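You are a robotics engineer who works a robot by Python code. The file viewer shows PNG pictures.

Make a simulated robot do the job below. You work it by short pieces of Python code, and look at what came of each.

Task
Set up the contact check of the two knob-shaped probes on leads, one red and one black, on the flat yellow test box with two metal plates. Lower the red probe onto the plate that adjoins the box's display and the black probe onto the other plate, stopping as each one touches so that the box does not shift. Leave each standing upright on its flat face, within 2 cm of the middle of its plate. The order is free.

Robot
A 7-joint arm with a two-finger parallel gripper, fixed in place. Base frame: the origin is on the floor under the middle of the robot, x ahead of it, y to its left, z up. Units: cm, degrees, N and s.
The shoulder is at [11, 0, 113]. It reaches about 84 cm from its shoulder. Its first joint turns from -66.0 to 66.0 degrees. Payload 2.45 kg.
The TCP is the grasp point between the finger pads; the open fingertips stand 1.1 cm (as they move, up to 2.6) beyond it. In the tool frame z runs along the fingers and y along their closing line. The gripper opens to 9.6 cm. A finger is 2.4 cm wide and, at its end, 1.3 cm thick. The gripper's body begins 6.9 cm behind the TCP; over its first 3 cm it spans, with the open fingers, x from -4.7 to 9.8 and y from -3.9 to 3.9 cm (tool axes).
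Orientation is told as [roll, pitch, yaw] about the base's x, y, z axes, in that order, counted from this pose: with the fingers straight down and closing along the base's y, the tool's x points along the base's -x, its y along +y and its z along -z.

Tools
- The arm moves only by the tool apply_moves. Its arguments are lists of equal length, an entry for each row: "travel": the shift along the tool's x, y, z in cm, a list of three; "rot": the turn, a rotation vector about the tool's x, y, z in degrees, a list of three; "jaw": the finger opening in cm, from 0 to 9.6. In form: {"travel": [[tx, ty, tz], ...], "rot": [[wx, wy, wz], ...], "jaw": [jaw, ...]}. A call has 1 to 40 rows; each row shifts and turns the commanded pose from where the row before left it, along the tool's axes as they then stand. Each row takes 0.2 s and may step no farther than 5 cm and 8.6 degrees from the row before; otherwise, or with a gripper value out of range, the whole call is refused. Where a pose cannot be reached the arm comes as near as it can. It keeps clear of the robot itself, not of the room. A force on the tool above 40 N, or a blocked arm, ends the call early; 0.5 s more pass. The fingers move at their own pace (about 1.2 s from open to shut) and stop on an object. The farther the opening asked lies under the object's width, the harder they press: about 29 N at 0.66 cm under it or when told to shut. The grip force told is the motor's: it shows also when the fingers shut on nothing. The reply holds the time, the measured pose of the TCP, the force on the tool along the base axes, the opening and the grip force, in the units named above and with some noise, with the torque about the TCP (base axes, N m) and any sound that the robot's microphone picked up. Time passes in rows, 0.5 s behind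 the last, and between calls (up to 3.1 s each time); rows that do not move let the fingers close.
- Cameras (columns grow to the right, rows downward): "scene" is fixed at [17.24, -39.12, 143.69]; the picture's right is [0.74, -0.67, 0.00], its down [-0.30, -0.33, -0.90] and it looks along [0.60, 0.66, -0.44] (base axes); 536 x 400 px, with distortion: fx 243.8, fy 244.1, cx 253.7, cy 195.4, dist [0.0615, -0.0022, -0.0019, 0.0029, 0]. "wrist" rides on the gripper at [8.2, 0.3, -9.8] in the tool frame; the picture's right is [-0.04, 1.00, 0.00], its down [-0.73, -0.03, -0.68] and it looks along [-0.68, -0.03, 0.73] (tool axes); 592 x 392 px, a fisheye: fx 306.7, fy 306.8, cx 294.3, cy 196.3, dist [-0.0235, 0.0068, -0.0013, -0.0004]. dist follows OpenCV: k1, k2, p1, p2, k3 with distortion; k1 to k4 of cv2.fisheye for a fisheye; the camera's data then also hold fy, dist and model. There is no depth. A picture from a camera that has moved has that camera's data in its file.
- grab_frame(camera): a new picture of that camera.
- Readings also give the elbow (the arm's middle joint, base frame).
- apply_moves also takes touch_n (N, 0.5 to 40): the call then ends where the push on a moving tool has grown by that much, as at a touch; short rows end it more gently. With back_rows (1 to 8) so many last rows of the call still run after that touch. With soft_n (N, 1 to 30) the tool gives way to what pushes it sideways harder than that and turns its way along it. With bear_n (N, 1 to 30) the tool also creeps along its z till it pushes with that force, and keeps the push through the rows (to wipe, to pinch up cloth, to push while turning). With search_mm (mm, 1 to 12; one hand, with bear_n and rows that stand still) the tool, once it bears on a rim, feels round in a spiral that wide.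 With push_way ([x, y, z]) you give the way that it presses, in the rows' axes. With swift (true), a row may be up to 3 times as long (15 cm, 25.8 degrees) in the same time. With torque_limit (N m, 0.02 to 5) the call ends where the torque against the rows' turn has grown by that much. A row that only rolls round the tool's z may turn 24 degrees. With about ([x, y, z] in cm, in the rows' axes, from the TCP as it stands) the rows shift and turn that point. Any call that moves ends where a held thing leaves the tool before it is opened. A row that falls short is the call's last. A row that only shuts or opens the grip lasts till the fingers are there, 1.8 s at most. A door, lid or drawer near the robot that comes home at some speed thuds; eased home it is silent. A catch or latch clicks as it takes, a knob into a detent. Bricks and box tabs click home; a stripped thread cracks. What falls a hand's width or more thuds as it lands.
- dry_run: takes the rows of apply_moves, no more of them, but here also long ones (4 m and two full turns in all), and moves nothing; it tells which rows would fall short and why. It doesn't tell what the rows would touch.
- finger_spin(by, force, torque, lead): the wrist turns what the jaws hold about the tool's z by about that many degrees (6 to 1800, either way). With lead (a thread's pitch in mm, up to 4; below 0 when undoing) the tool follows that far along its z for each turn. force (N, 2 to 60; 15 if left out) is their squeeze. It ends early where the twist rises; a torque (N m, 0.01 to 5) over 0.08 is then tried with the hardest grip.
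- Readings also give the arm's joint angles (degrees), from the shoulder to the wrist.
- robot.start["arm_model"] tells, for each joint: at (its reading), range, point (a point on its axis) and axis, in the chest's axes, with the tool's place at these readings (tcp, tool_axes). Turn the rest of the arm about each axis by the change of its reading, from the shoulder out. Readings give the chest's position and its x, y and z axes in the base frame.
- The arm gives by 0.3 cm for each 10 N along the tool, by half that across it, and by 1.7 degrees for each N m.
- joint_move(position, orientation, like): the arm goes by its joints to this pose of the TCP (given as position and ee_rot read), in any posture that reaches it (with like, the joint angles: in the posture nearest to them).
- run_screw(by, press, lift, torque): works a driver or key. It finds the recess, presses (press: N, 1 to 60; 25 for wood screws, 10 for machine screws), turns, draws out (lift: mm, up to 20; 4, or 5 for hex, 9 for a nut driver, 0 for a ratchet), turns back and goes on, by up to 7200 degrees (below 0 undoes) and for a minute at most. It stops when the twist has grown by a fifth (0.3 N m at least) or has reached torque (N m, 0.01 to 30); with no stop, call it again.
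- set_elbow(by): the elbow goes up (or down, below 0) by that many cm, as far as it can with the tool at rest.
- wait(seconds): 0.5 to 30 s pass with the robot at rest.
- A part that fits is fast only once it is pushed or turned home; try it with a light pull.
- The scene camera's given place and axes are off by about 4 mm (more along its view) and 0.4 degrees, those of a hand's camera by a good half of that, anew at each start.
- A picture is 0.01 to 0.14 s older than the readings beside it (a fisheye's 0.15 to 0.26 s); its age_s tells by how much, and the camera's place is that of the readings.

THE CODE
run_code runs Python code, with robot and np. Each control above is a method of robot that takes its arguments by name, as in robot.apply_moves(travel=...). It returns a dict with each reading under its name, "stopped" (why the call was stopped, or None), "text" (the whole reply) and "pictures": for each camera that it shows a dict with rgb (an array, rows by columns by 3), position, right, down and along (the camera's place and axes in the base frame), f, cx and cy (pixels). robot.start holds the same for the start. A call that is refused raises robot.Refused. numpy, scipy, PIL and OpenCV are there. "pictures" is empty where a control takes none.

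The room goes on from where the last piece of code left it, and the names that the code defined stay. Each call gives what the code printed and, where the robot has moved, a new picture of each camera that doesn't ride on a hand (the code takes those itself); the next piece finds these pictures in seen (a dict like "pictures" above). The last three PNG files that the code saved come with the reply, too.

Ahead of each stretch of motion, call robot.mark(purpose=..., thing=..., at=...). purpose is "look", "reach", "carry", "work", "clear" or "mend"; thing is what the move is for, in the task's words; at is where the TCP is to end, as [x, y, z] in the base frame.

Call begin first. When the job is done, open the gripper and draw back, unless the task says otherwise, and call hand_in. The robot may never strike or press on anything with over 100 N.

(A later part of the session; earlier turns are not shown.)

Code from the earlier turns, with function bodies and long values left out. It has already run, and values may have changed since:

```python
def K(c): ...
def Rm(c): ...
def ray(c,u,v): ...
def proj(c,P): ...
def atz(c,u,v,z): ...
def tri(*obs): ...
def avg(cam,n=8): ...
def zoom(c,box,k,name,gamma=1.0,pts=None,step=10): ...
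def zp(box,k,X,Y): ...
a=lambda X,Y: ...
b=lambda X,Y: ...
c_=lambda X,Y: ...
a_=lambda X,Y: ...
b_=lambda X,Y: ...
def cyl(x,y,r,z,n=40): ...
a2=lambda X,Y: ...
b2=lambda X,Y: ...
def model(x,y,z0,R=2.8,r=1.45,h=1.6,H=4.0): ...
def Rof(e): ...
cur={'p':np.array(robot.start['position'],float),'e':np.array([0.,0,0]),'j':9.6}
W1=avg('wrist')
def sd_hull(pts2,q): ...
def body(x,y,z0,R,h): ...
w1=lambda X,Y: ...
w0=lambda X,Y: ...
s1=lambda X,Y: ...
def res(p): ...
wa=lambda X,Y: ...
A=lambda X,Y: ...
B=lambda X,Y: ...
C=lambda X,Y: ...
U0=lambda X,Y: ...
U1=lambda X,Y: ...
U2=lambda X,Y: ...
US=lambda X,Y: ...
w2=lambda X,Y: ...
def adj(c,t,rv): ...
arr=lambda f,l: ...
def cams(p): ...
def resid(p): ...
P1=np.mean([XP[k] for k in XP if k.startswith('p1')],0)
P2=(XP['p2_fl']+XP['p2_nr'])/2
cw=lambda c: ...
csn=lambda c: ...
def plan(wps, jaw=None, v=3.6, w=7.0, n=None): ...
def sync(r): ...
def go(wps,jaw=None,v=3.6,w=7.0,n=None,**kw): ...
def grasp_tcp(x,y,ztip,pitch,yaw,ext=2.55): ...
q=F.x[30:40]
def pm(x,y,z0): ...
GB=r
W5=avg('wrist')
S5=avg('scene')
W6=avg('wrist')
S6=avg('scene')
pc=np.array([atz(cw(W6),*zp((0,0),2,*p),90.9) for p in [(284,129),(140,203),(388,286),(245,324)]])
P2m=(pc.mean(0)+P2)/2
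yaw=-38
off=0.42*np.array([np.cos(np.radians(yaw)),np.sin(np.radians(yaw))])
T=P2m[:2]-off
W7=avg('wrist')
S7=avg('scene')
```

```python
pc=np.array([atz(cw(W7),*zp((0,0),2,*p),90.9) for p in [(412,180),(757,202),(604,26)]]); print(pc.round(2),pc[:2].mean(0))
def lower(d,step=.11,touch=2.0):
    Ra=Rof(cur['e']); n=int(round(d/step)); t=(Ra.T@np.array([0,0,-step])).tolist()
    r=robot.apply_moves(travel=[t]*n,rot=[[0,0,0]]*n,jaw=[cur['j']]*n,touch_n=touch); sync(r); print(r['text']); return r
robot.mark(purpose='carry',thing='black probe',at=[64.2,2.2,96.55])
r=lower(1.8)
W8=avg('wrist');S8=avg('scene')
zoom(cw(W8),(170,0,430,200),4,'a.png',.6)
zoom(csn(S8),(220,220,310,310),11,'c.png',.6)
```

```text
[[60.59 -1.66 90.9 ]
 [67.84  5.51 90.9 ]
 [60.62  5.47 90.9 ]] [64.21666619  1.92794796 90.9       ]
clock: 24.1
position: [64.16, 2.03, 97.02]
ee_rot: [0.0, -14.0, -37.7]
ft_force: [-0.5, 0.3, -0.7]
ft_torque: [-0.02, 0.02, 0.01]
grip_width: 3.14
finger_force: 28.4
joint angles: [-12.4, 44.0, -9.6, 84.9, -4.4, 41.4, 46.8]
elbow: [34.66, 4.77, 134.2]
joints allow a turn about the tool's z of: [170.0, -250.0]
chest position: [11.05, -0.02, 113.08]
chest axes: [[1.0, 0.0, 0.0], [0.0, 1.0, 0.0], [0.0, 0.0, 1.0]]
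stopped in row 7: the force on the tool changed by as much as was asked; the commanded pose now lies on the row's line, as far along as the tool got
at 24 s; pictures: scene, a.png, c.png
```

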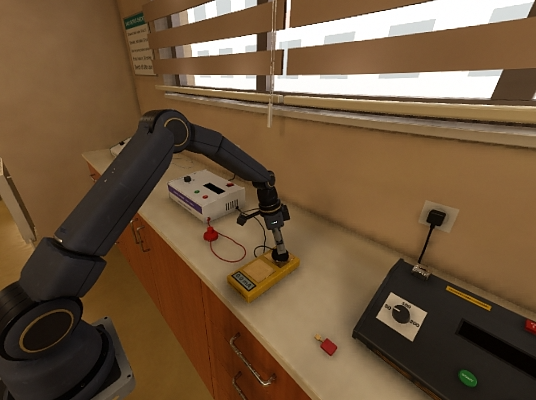

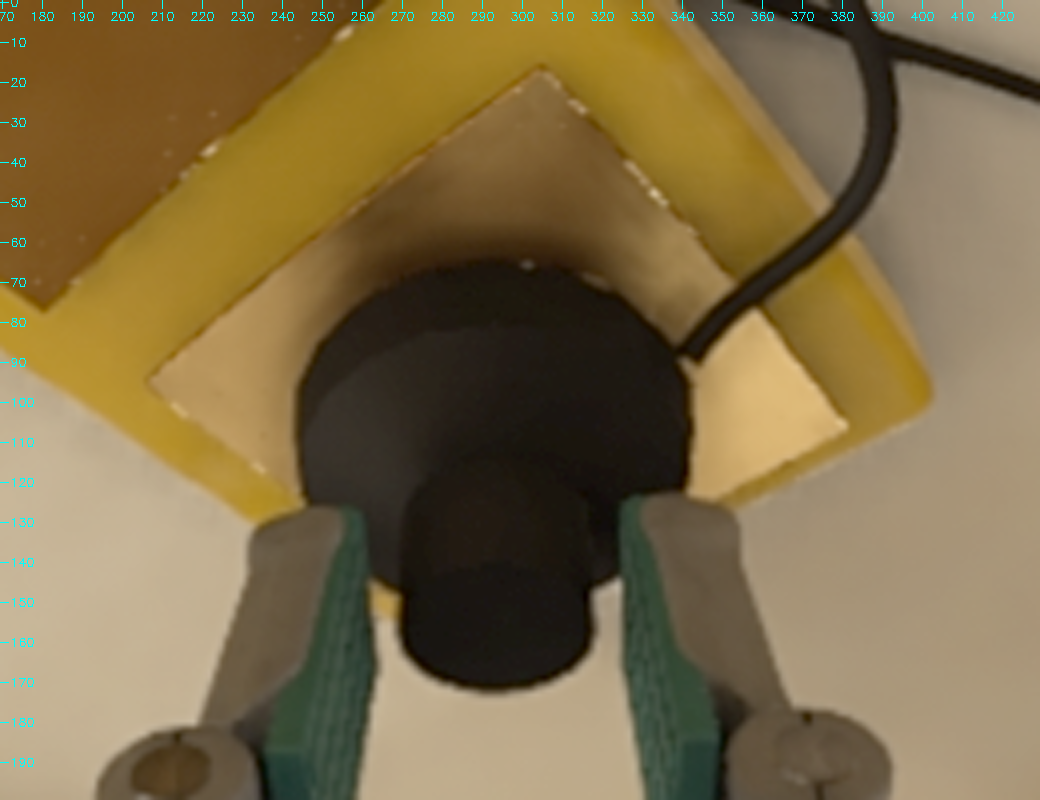

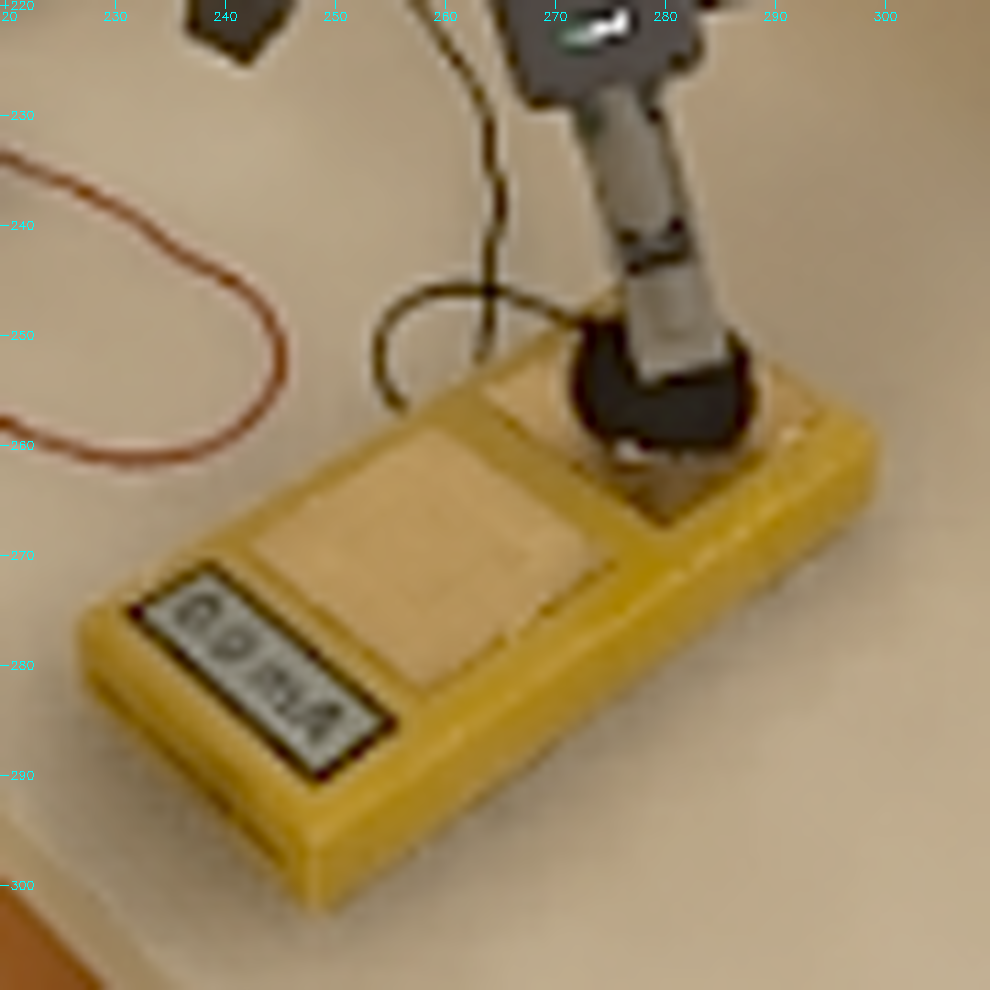

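```python
r=robot.wait(seconds=0.6); print(r['text'])
for z in [90.7,90.9,91.1,91.3]:
    pc=np.array([atz(cw(W8),*zp((170,0),4,*p),z) for p in [(146,380),(850,426),(543,68)]]); print(z,np.linalg.norm(pc[0]-pc[1])/2**.5,np.linalg.norm(pc[0]-pc[2]),np.linalg.norm(pc[1]-pc[2]),pc[:2].mean(0))
Rg=Rof(GB['ee_rot']); rel=Rg.T@(np.array([67.0,33.27,q[4]])-GB['position']); pb=np.array(r['position'])+Rof(r['ee_rot'])@rel; print(pb)
zoom(csn(S8),(255,235,305,275),20,'c.png',.6,pm(*pb))
zoom(cw(W8),(230,35,360,115),8,'a.png',.5,pm(*pb))
zoom(cw(W7),(230,35,360,115),8,'b.png',.5)
```

```text
clock: 24.7
position: [64.16, 2.03, 97.02]
ee_rot: [0.0, -14.0, -37.7]
ft_force: [0.5, -0.4, -0.8]
mean force: [-0.21, 0.05, -0.29]
ft_torque: [0.0, 0.02, 0.03]
grip_width: 3.14
finger_force: 29.2
joint angles: [-12.4, 44.0, -9.6, 84.9, -4.4, 41.4, 46.8]
elbow: [34.66, 4.77, 134.2]
chest position: [11.05, -0.02, 113.08]
chest axes: [[1.0, 0.0, 0.0], [0.0, 1.0, 0.0], [0.0, 0.0, 1.0]]
90.7 7.3105396801400655 7.226279972554875 7.300986128718435 [64.49287074  1.88704085 90.7       ]
90.9 7.204967233388604 7.121924331112117 7.19555164603569 [64.36905785  1.9863559  90.9       ]
91.1 7.099394786637147 7.017568689669369 7.09011716335295 [64.24524496  2.08567095 91.1       ]
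91.3 6.993822339885678 6.913213048226614 6.984682680670183 [64.12143207  2.184986   91.3       ]
[64.35209771  1.54918634 91.37777297]
at 25 s; pictures: scene, c.png, a.png, b.png
```

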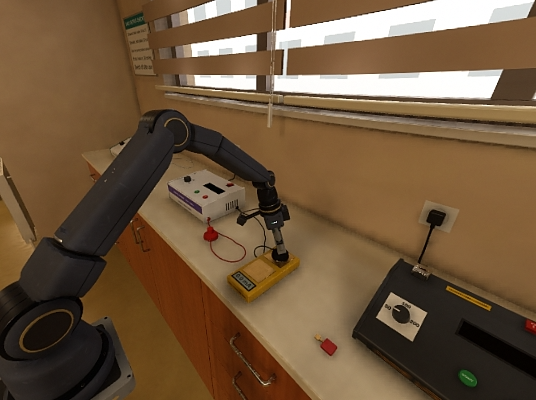

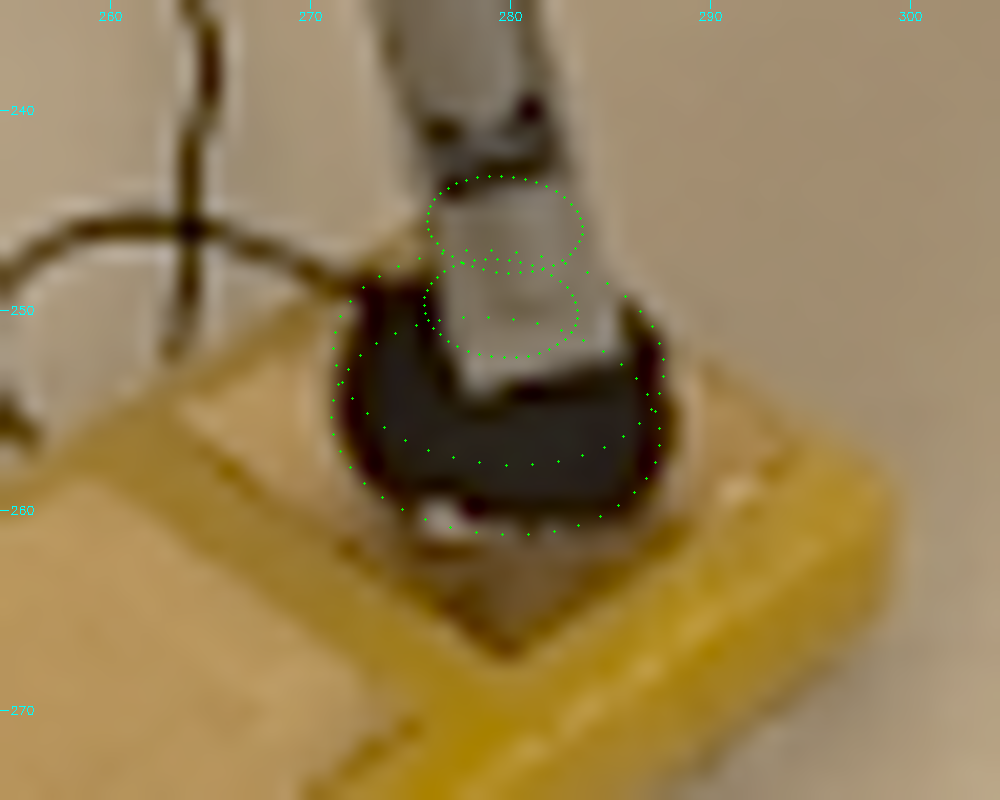

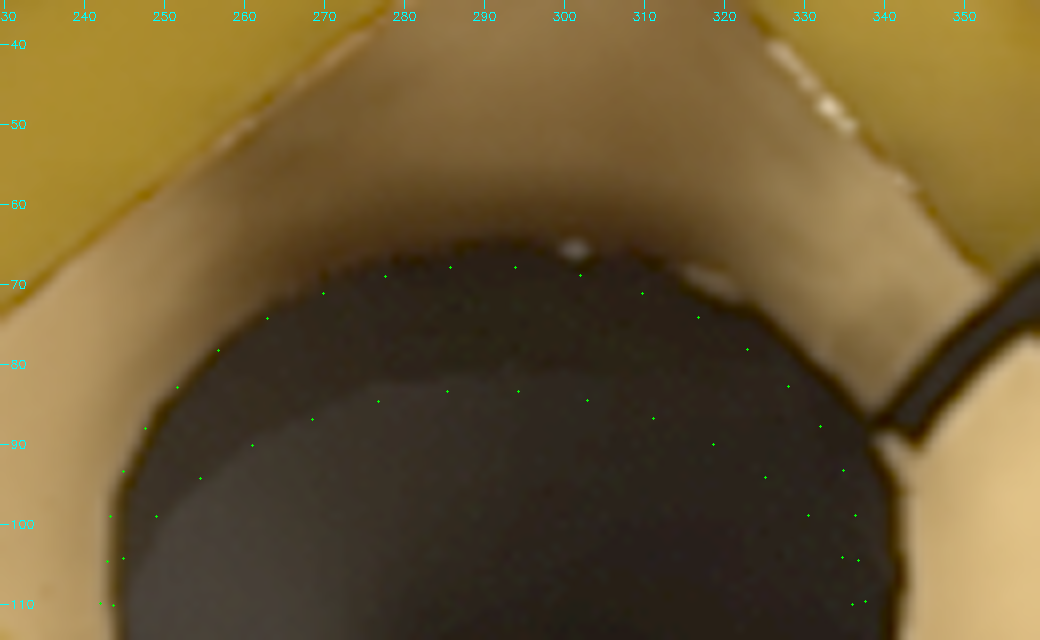

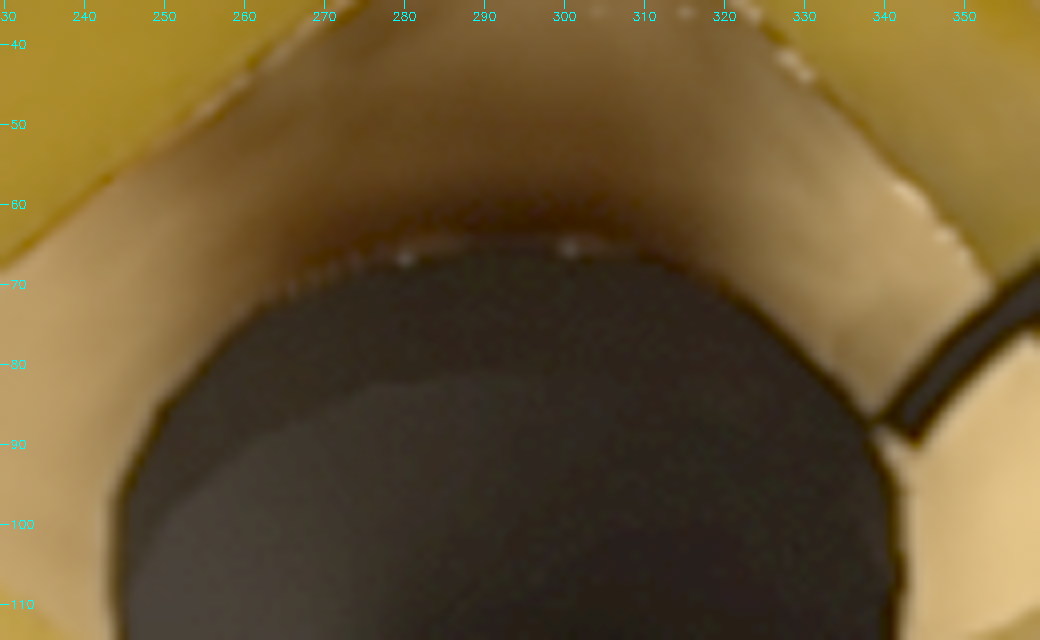

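```python
e=atz(cw(W1),*w1(245,73),88.9); print('lead exit',e,np.degrees(np.arctan2(e[1]-q[1],e[0]-q[0]))%360)
rows,Q=plan([[63.8,2.6,100.8,-13,-36],[58,22,101,-3,10],[56.06,29.15,96.0,0,20]],jaw=7.0)
d=robot.dry_run(**rows); print(d['text'])
robot.mark(purpose='clear',thing='black probe',at=[63.8,2.6,100.8])
r=robot.apply_moves(travel=[[0,0,0]],rot=[[0,0,0]],jaw=[4.8]); cur['j']=4.8; sync(r); print(r['grip_width'],r['finger_force'])
W9=avg('wrist',3)
r=go([[cur['p'][0]-.2,cur['p'][1]+.15,100.2,-13.5,-37.5]],jaw=7.0,n=3)
W10=avg('wrist',3)
robot.mark(purpose='reach',thing='red probe',at=[56.06,29.15,90.85])
r=go([[61.5,10,101.2,-9,-20],[56.8,26,99,-1,15],[56.06,29.15,96.0,0,20]],jaw=7.0)
W11=avg('wrist');S11=avg('scene')
zoom(cw(W10),(170,0,430,200),4,'b.png',.6)
zoom(cw(W11),(150,0,450,250),4,'a.png',.6,pm(q[0],q[1],q[4]))
zoom(csn(S11),(180,170,310,310),8,'c.png',.6)
```

```text
lead exit [54.26791077 26.96091614 88.9       ] 230.81147932628582
every row is in reach
4.8 0.0
clock: 26.7
position: [64.03, 2.26, 100.15]
ee_rot: [0.2, -13.5, -37.7]
ft_force: [0.4, -0.3, 0.1]
ft_torque: [0.01, -0.01, -0.03]
grip_width: 6.97
finger_force: 0.1
joint angles: [-12.3, 40.8, -9.5, 83.8, -4.2, 46.0, 46.0]
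elbow: [33.7, 4.62, 135.55]
joints allow a turn about the tool's z of: [170.0, -250.0]
chest position: [11.05, -0.02, 113.08]
chest axes: [[1.0, 0.0, 0.0], [0.0, 1.0, 0.0], [0.0, 0.0, 1.0]]
clock: 29.6
position: [55.94, 29.37, 95.89]
ee_rot: [-0.1, 0.4, 20.1]
ft_force: [0.6, 0.1, 0.8]
ft_torque: [0.04, -0.01, 0.03]
grip_width: 6.97
finger_force: 0.1
joint angles: [-27.8, 52.1, 9.7, 69.8, -8.9, 59.1, 18.3]
elbow: [35.14, 13.09, 130.74]
joints allow a turn about the tool's z of: [180.0, -210.0]
chest position: [11.05, -0.02, 113.08]
chest axes: [[1.0, 0.0, 0.0], [0.0, 1.0, 0.0], [0.0, 0.0, 1.0]]
at 30 s; pictures: scene, b.png, a.png, c.png
```

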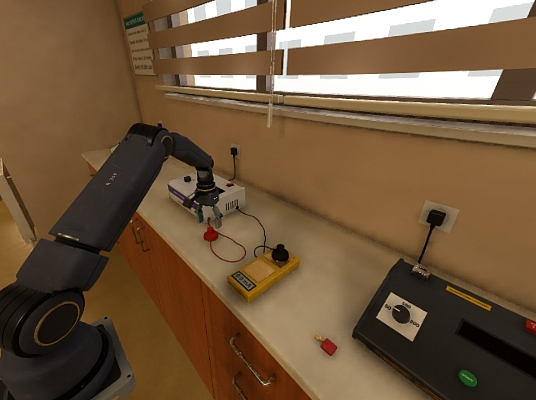

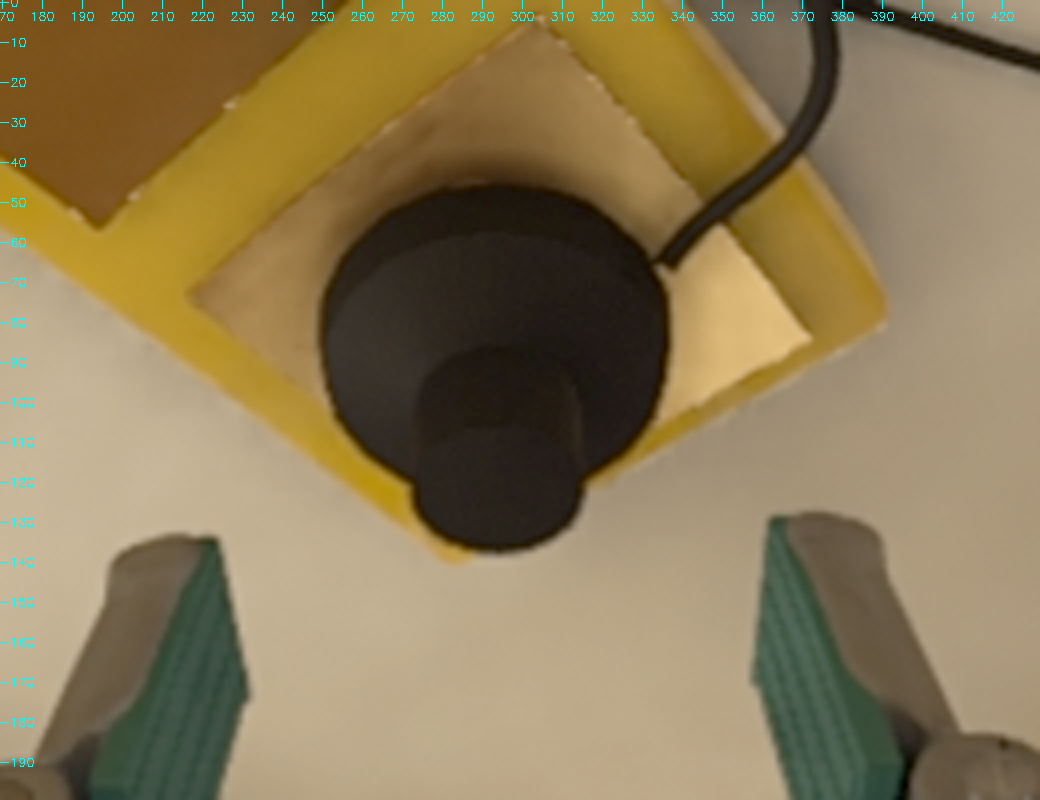

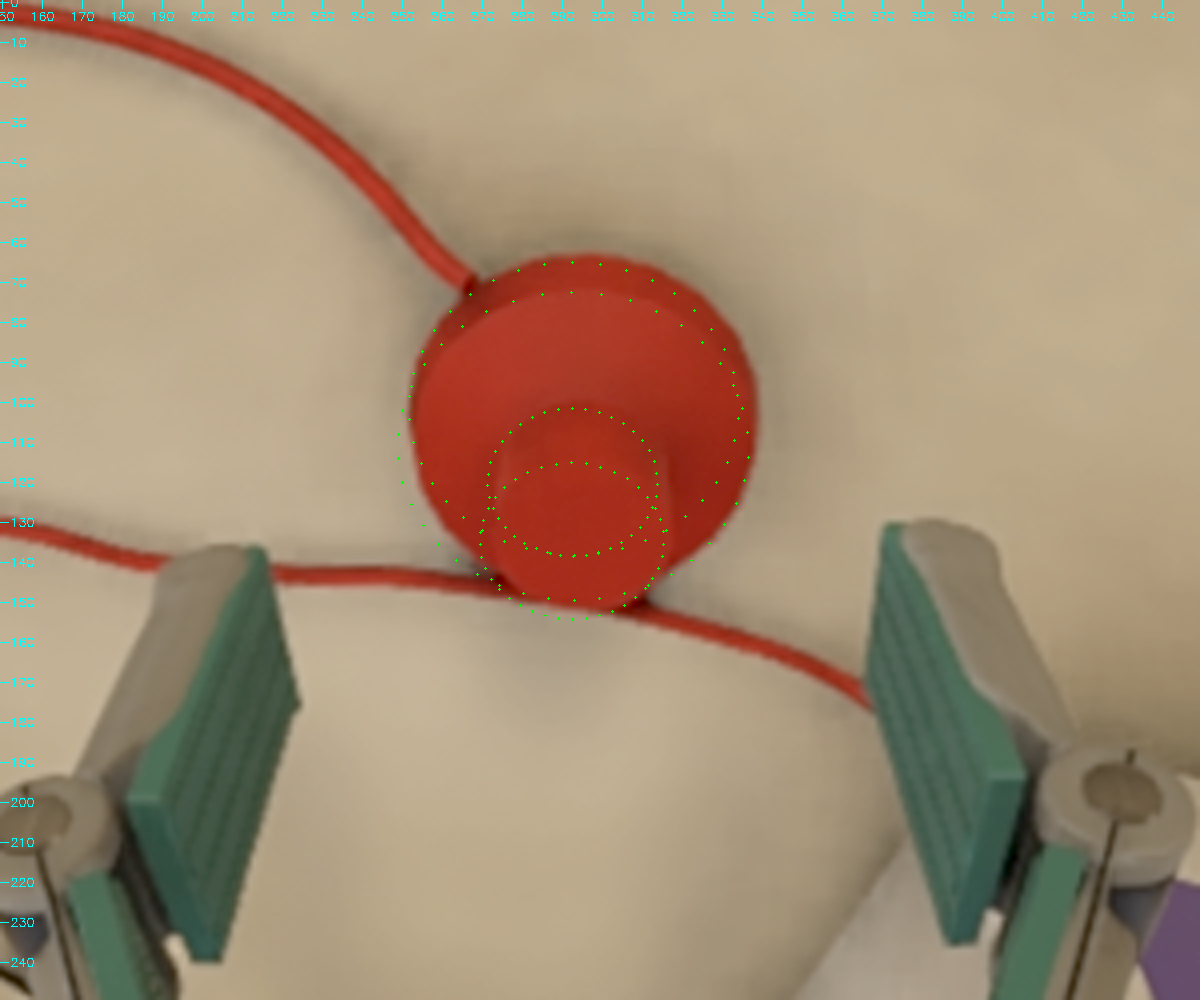

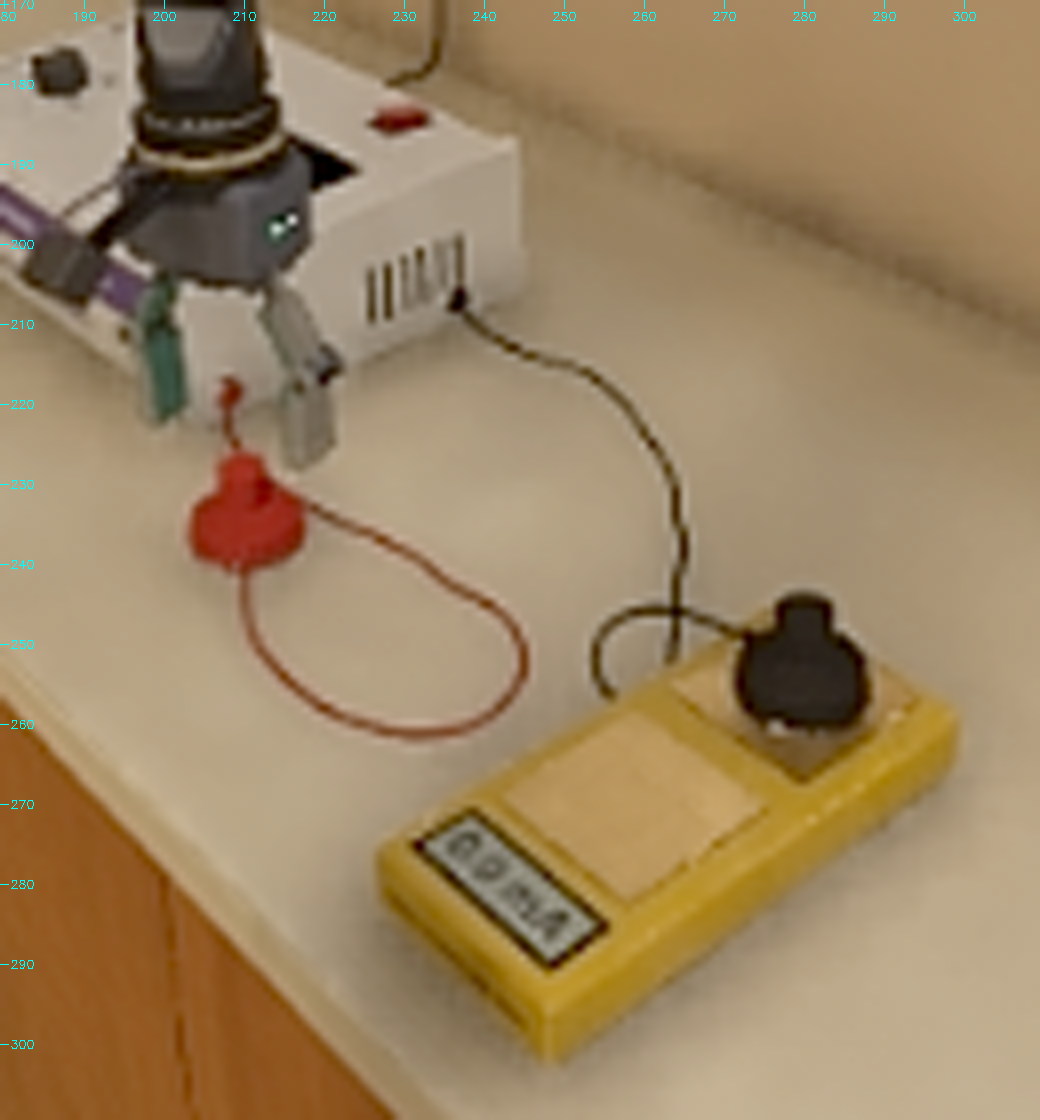

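```python
RP=np.array([55.92,29.28])
robot.mark(purpose='reach',thing='red probe',at=[55.92,29.28,90.9])
r=go([[*RP,90.9,0.2,20]],v=1.3,touch_n=6)
if not r['stopped']:
    r=robot.apply_moves(travel=[[0,0,0]],rot=[[0,0,0]],jaw=[4.5]); cur['j']=4.5; print(r['text']); sync(r)
GR=r
W12=avg('wrist');S12=avg('scene')
zoom(cw(W12),(150,20,450,270),4,'a.png',.6,pm(*RP,q[4]))
zoom(csn(S12),(180,170,310,310),8,'c.png',.6)
rows,Q=plan([[55.9,28.8,92.8,0,15],[55.6,24,94.8,0,-25],[55.4,13,95.4,0,-85],[55.4,1.9,95.2,0,-115],[55.4,1.9,94,0,-115]])
print(robot.dry_run(**rows)['text'])
```

```text
clock: 32.2
position: [56.09, 29.27, 91.26]
ee_rot: [-0.1, 0.3, 20.0]
ft_force: [-0.2, -0.5, -0.3]
ft_torque: [0.04, 0.02, -0.03]
grip_width: 6.97
finger_force: 0.1
joint angles: [-27.9, 56.6, 9.0, 71.0, -9.3, 53.3, 18.5]
elbow: [35.72, 13.37, 128.61]
joints allow a turn about the tool's z of: [190.0, -220.0]
chest position: [11.05, -0.02, 113.08]
chest axes: [[1.0, 0.0, 0.0], [0.0, 1.0, 0.0], [0.0, 0.0, 1.0]]
clock: 33.7
position: [56.08, 29.28, 91.3]
ee_rot: [-0.1, 0.2, 20.0]
ft_force: [0.6, -0.2, -0.1]
mean force: [-0.07, 0.14, 0.26]
ft_torque: [0.0, 0.0, -0.02]
grip_width: 5.42
finger_force: 28.7
joint angles: [-27.9, 56.5, 9.0, 71.0, -9.3, 53.3, 18.5]
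elbow: [35.72, 13.37, 128.61]
joints allow a turn about the tool's z of: [190.0, -220.0]
chest position: [11.05, -0.02, 113.08]
chest axes: [[1.0, 0.0, 0.0], [0.0, 1.0, 0.0], [0.0, 0.0, 1.0]]
every row is in reach
at 34 s; pictures: scene, a.png, c.png
```

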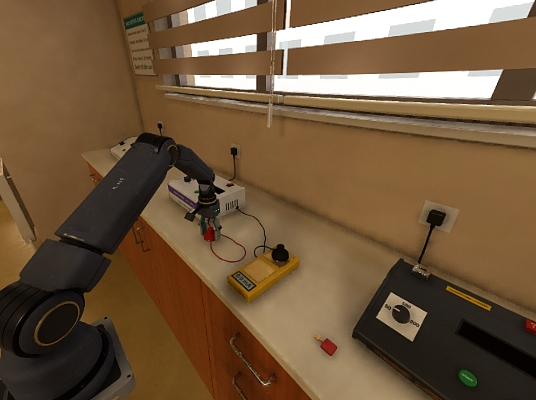

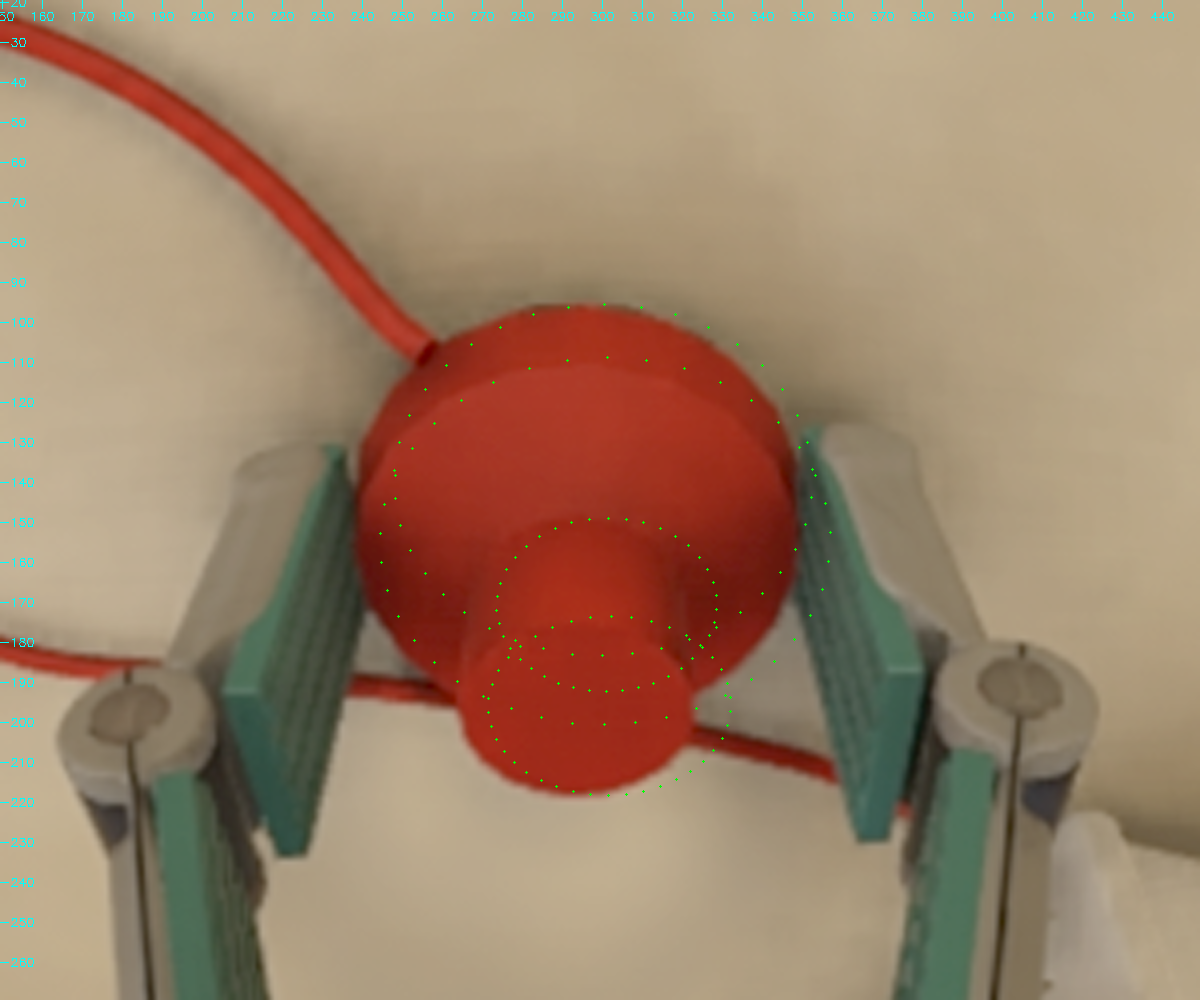

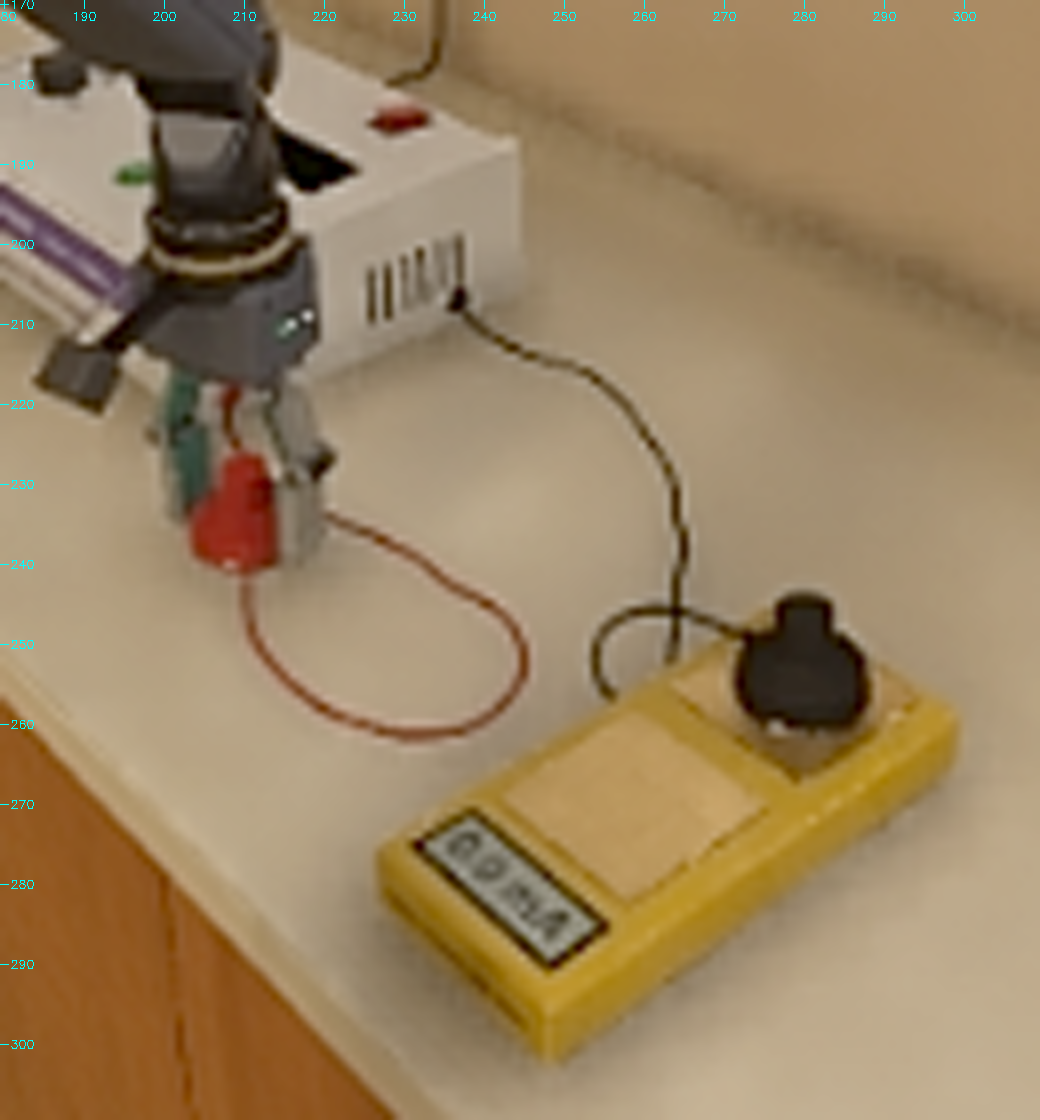

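```python
robot.mark(purpose='carry',thing='red probe',at=[55.4,1.9,94.5])
r=go([[56.0,28.8,93.2,0.2,14],[55.6,24,95.2,0.2,-28],[55.4,12.5,95.9,0.2,-88]],v=2.6,w=7.5)
W13=avg('wrist');S13=avg('scene')
zoom(cw(W13),(0,0,592,392),2,'a.png',.6,step=50)
zoom(csn(S13),(170,180,310,320),8,'c.png',.6)
```

```text
clock: 37.8
position: [55.3, 12.16, 95.54]
ee_rot: [0.1, 0.5, -88.0]
ft_force: [-0.5, -0.8, -0.3]
ft_torque: [0.02, -0.02, 0.0]
grip_width: 5.42
finger_force: 28.8
joint angles: [-27.1, 40.7, -16.5, 94.9, 15.3, 46.4, 91.7]
elbow: [31.95, 9.81, 136.01]
joints allow a turn about the tool's z of: [110.0, -320.0]
chest position: [11.05, -0.02, 113.08]
chest axes: [[1.0, 0.0, 0.0], [0.0, 1.0, 0.0], [0.0, 0.0, 1.0]]
at 38 s; pictures: scene, a.png, c.png
```

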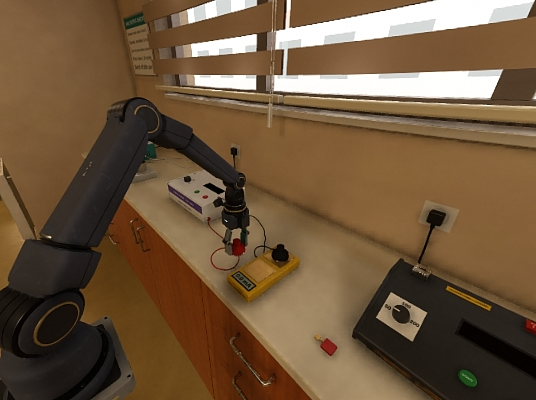

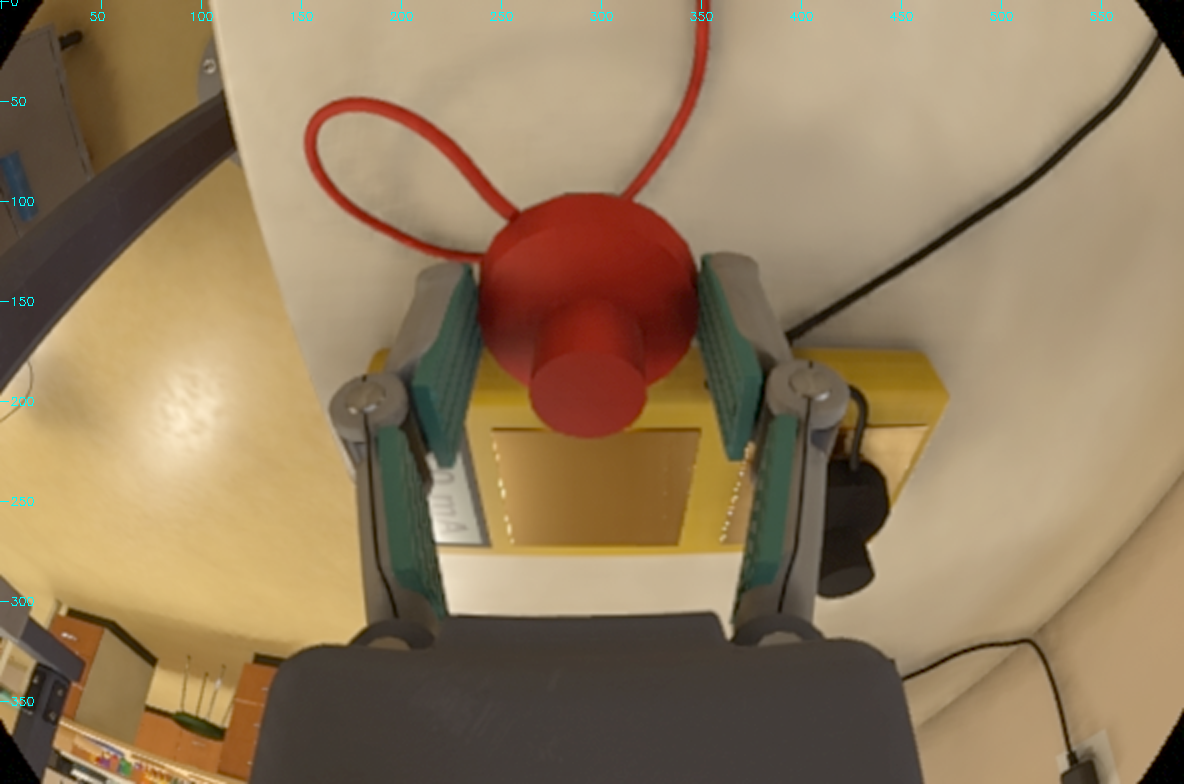

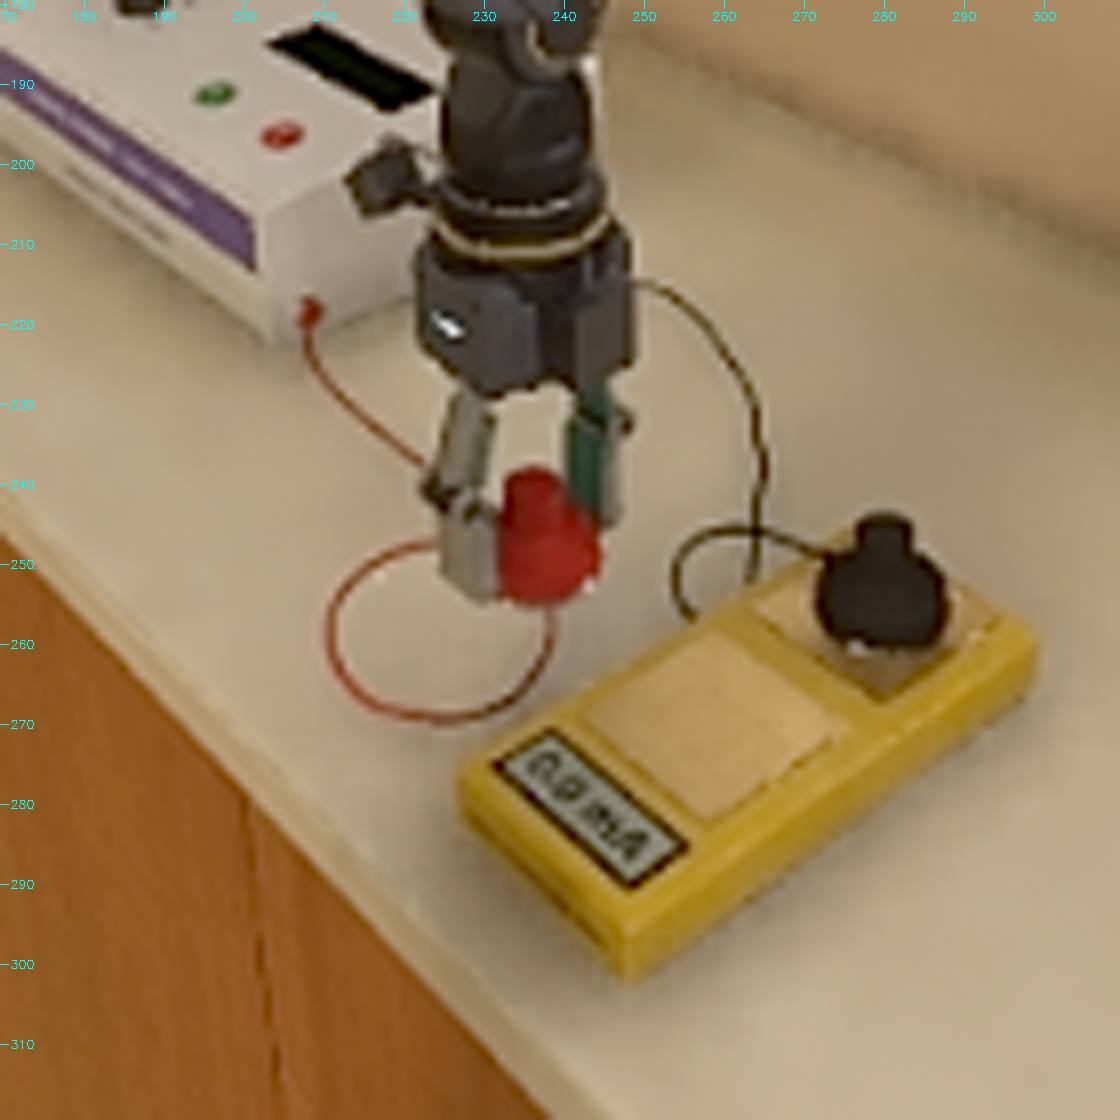

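```python
pc=np.array([atz(cw(W13),*zp((0,0),2,*p),90.95) for p in [(492,430),(700,430),(679,544),(513,544)]]); print(pc.round(2),pc.mean(0))
P1m=(pc.mean(0)+P1)/2; yaw=-118
T=P1m[:2]+0.1*np.array([np.cos(np.radians(yaw)),np.sin(np.radians(yaw))]); print(T)
r=go([[55.3,7,96.0,0.3,-105],[T[0],T[1],95.8,0.2,yaw]],v=2.0,w=5.5)
W14=avg('wrist');S14=avg('scene')
zoom(cw(W14),(0,0,592,392),2,'a.png',.6,step=50)
zoom(csn(S14),(170,180,310,320),8,'c.png',.6)
```

```text
[[51.79  5.64 90.95]
 [58.95  5.56 90.95]
 [58.95 -1.56 90.95]
 [51.8  -1.44 90.95]] [55.3726164   2.04802652 90.95      ]
[55.40942891  1.86113028]
clock: 39.9
position: [55.34, 2.13, 95.64]
ee_rot: [0.0, -0.1, -117.8]
ft_force: [-0.9, -0.5, 0.0]
ft_torque: [0.0, 0.01, 0.0]
grip_width: 5.42
finger_force: 29.1
joint angles: [-20.4, 39.8, -24.5, 98.8, 21.4, 46.1, 103.8]
elbow: [32.35, 6.98, 136.14]
joints allow a turn about the tool's z of: [100.0, -340.0]
chest position: [11.05, -0.02, 113.08]
chest axes: [[1.0, 0.0, 0.0], [0.0, 1.0, 0.0], [0.0, 0.0, 1.0]]
at 40 s; pictures: scene, a.png, c.png
```

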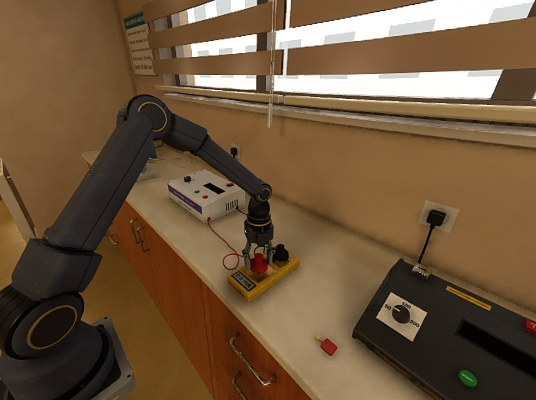

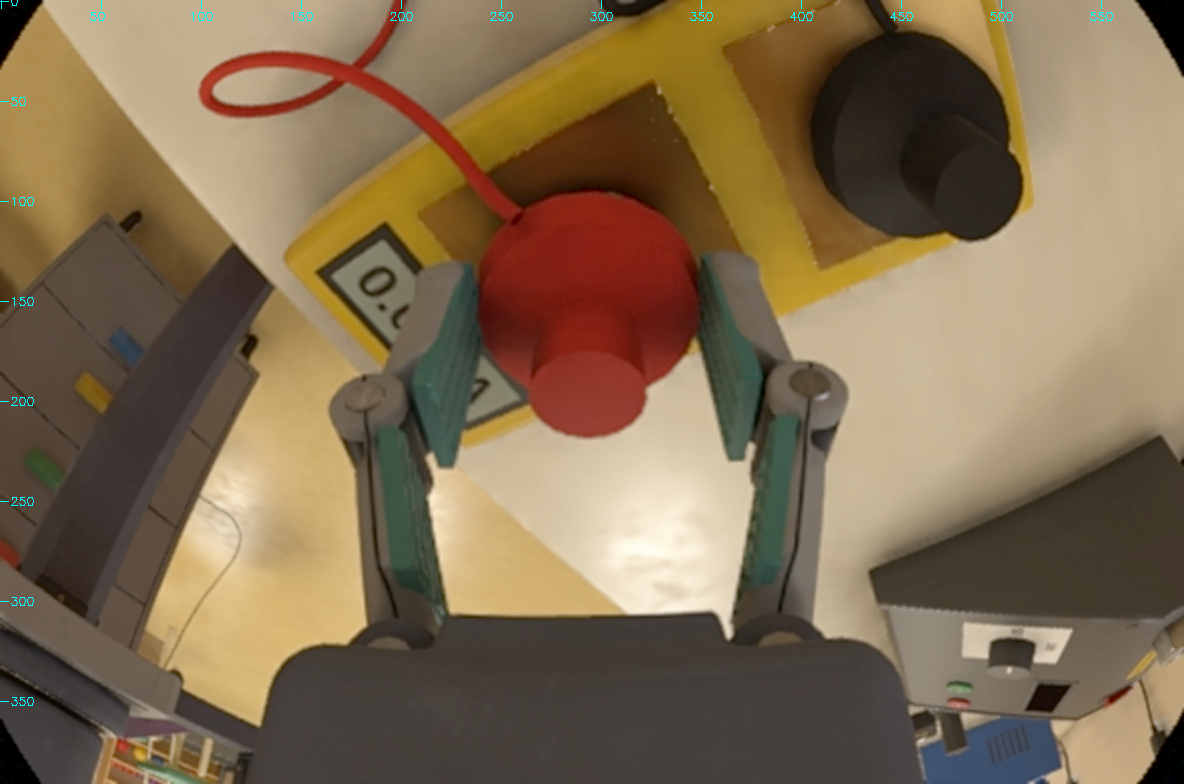

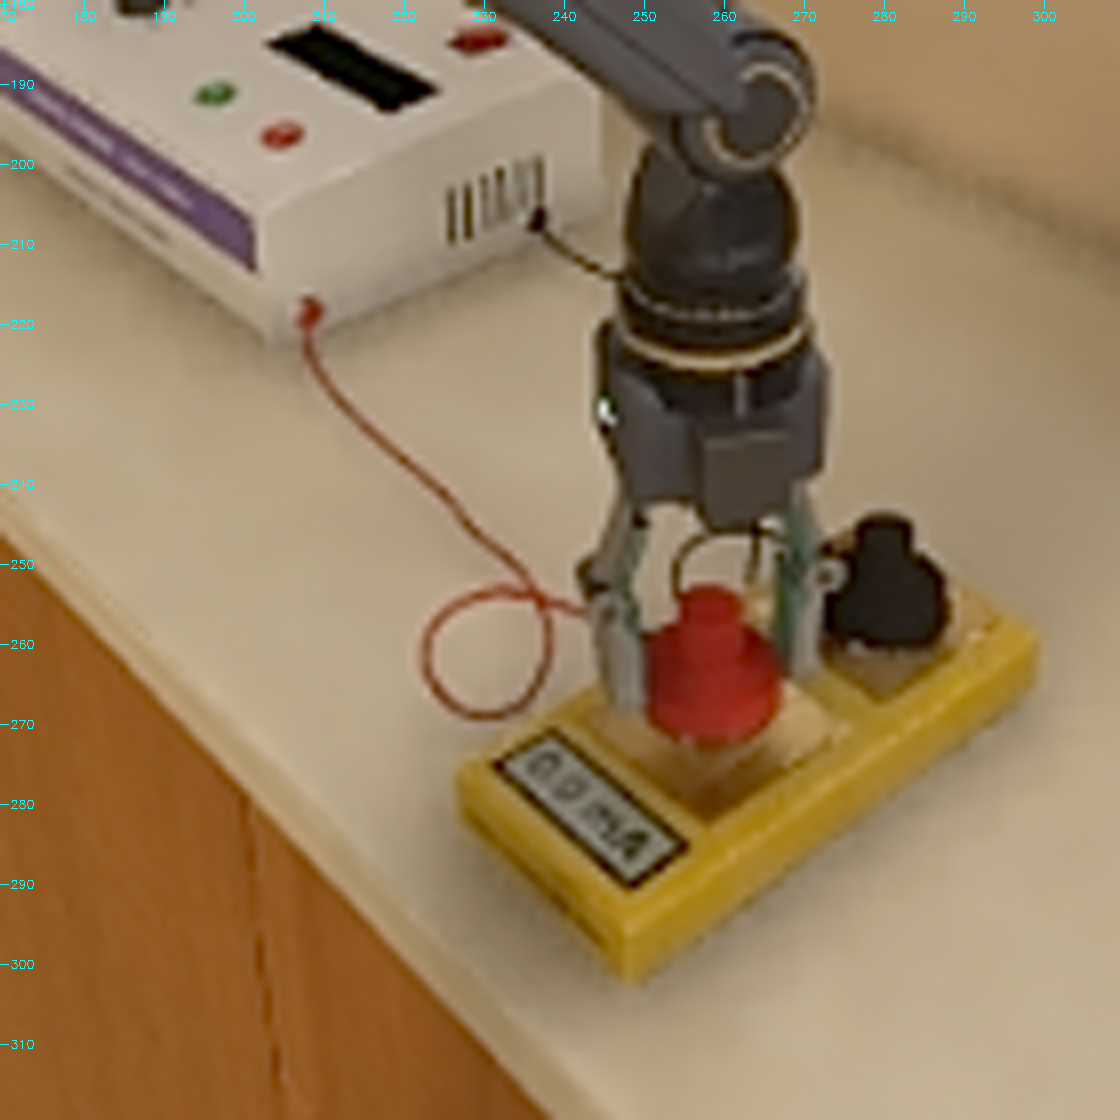

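```python
robot.mark(purpose='carry',thing='red probe',at=[55.35,2.05,94.5])
r=lower(1.9)
W15=avg('wrist');S15=avg('scene')
zoom(cw(W15),(0,0,592,392),2,'a.png',.6,step=50)
zoom(csn(S15),(210,220,310,310),11,'c.png',.6)
```

```text
clock: 43.5
position: [55.26, 2.03, 94.38]
ee_rot: [0.0, -0.1, -117.8]
ft_force: [-0.5, 0.3, -0.4]
ft_torque: [-0.02, 0.0, 0.01]
grip_width: 5.42
finger_force: 28.6
joint angles: [-19.8, 41.3, -23.7, 99.1, 22.2, 44.3, 103.0]
elbow: [33.23, 6.77, 135.34]
joints allow a turn about the tool's z of: [100.0, -340.0]
chest position: [11.05, -0.02, 113.08]
chest axes: [[1.0, 0.0, 0.0], [0.0, 1.0, 0.0], [0.0, 0.0, 1.0]]
stopped in row 16: the force on the tool changed by as much as was asked; the commanded pose now lies on the row's line, as far along as the tool got
at 44 s; pictures: scene, a.png, c.png
```

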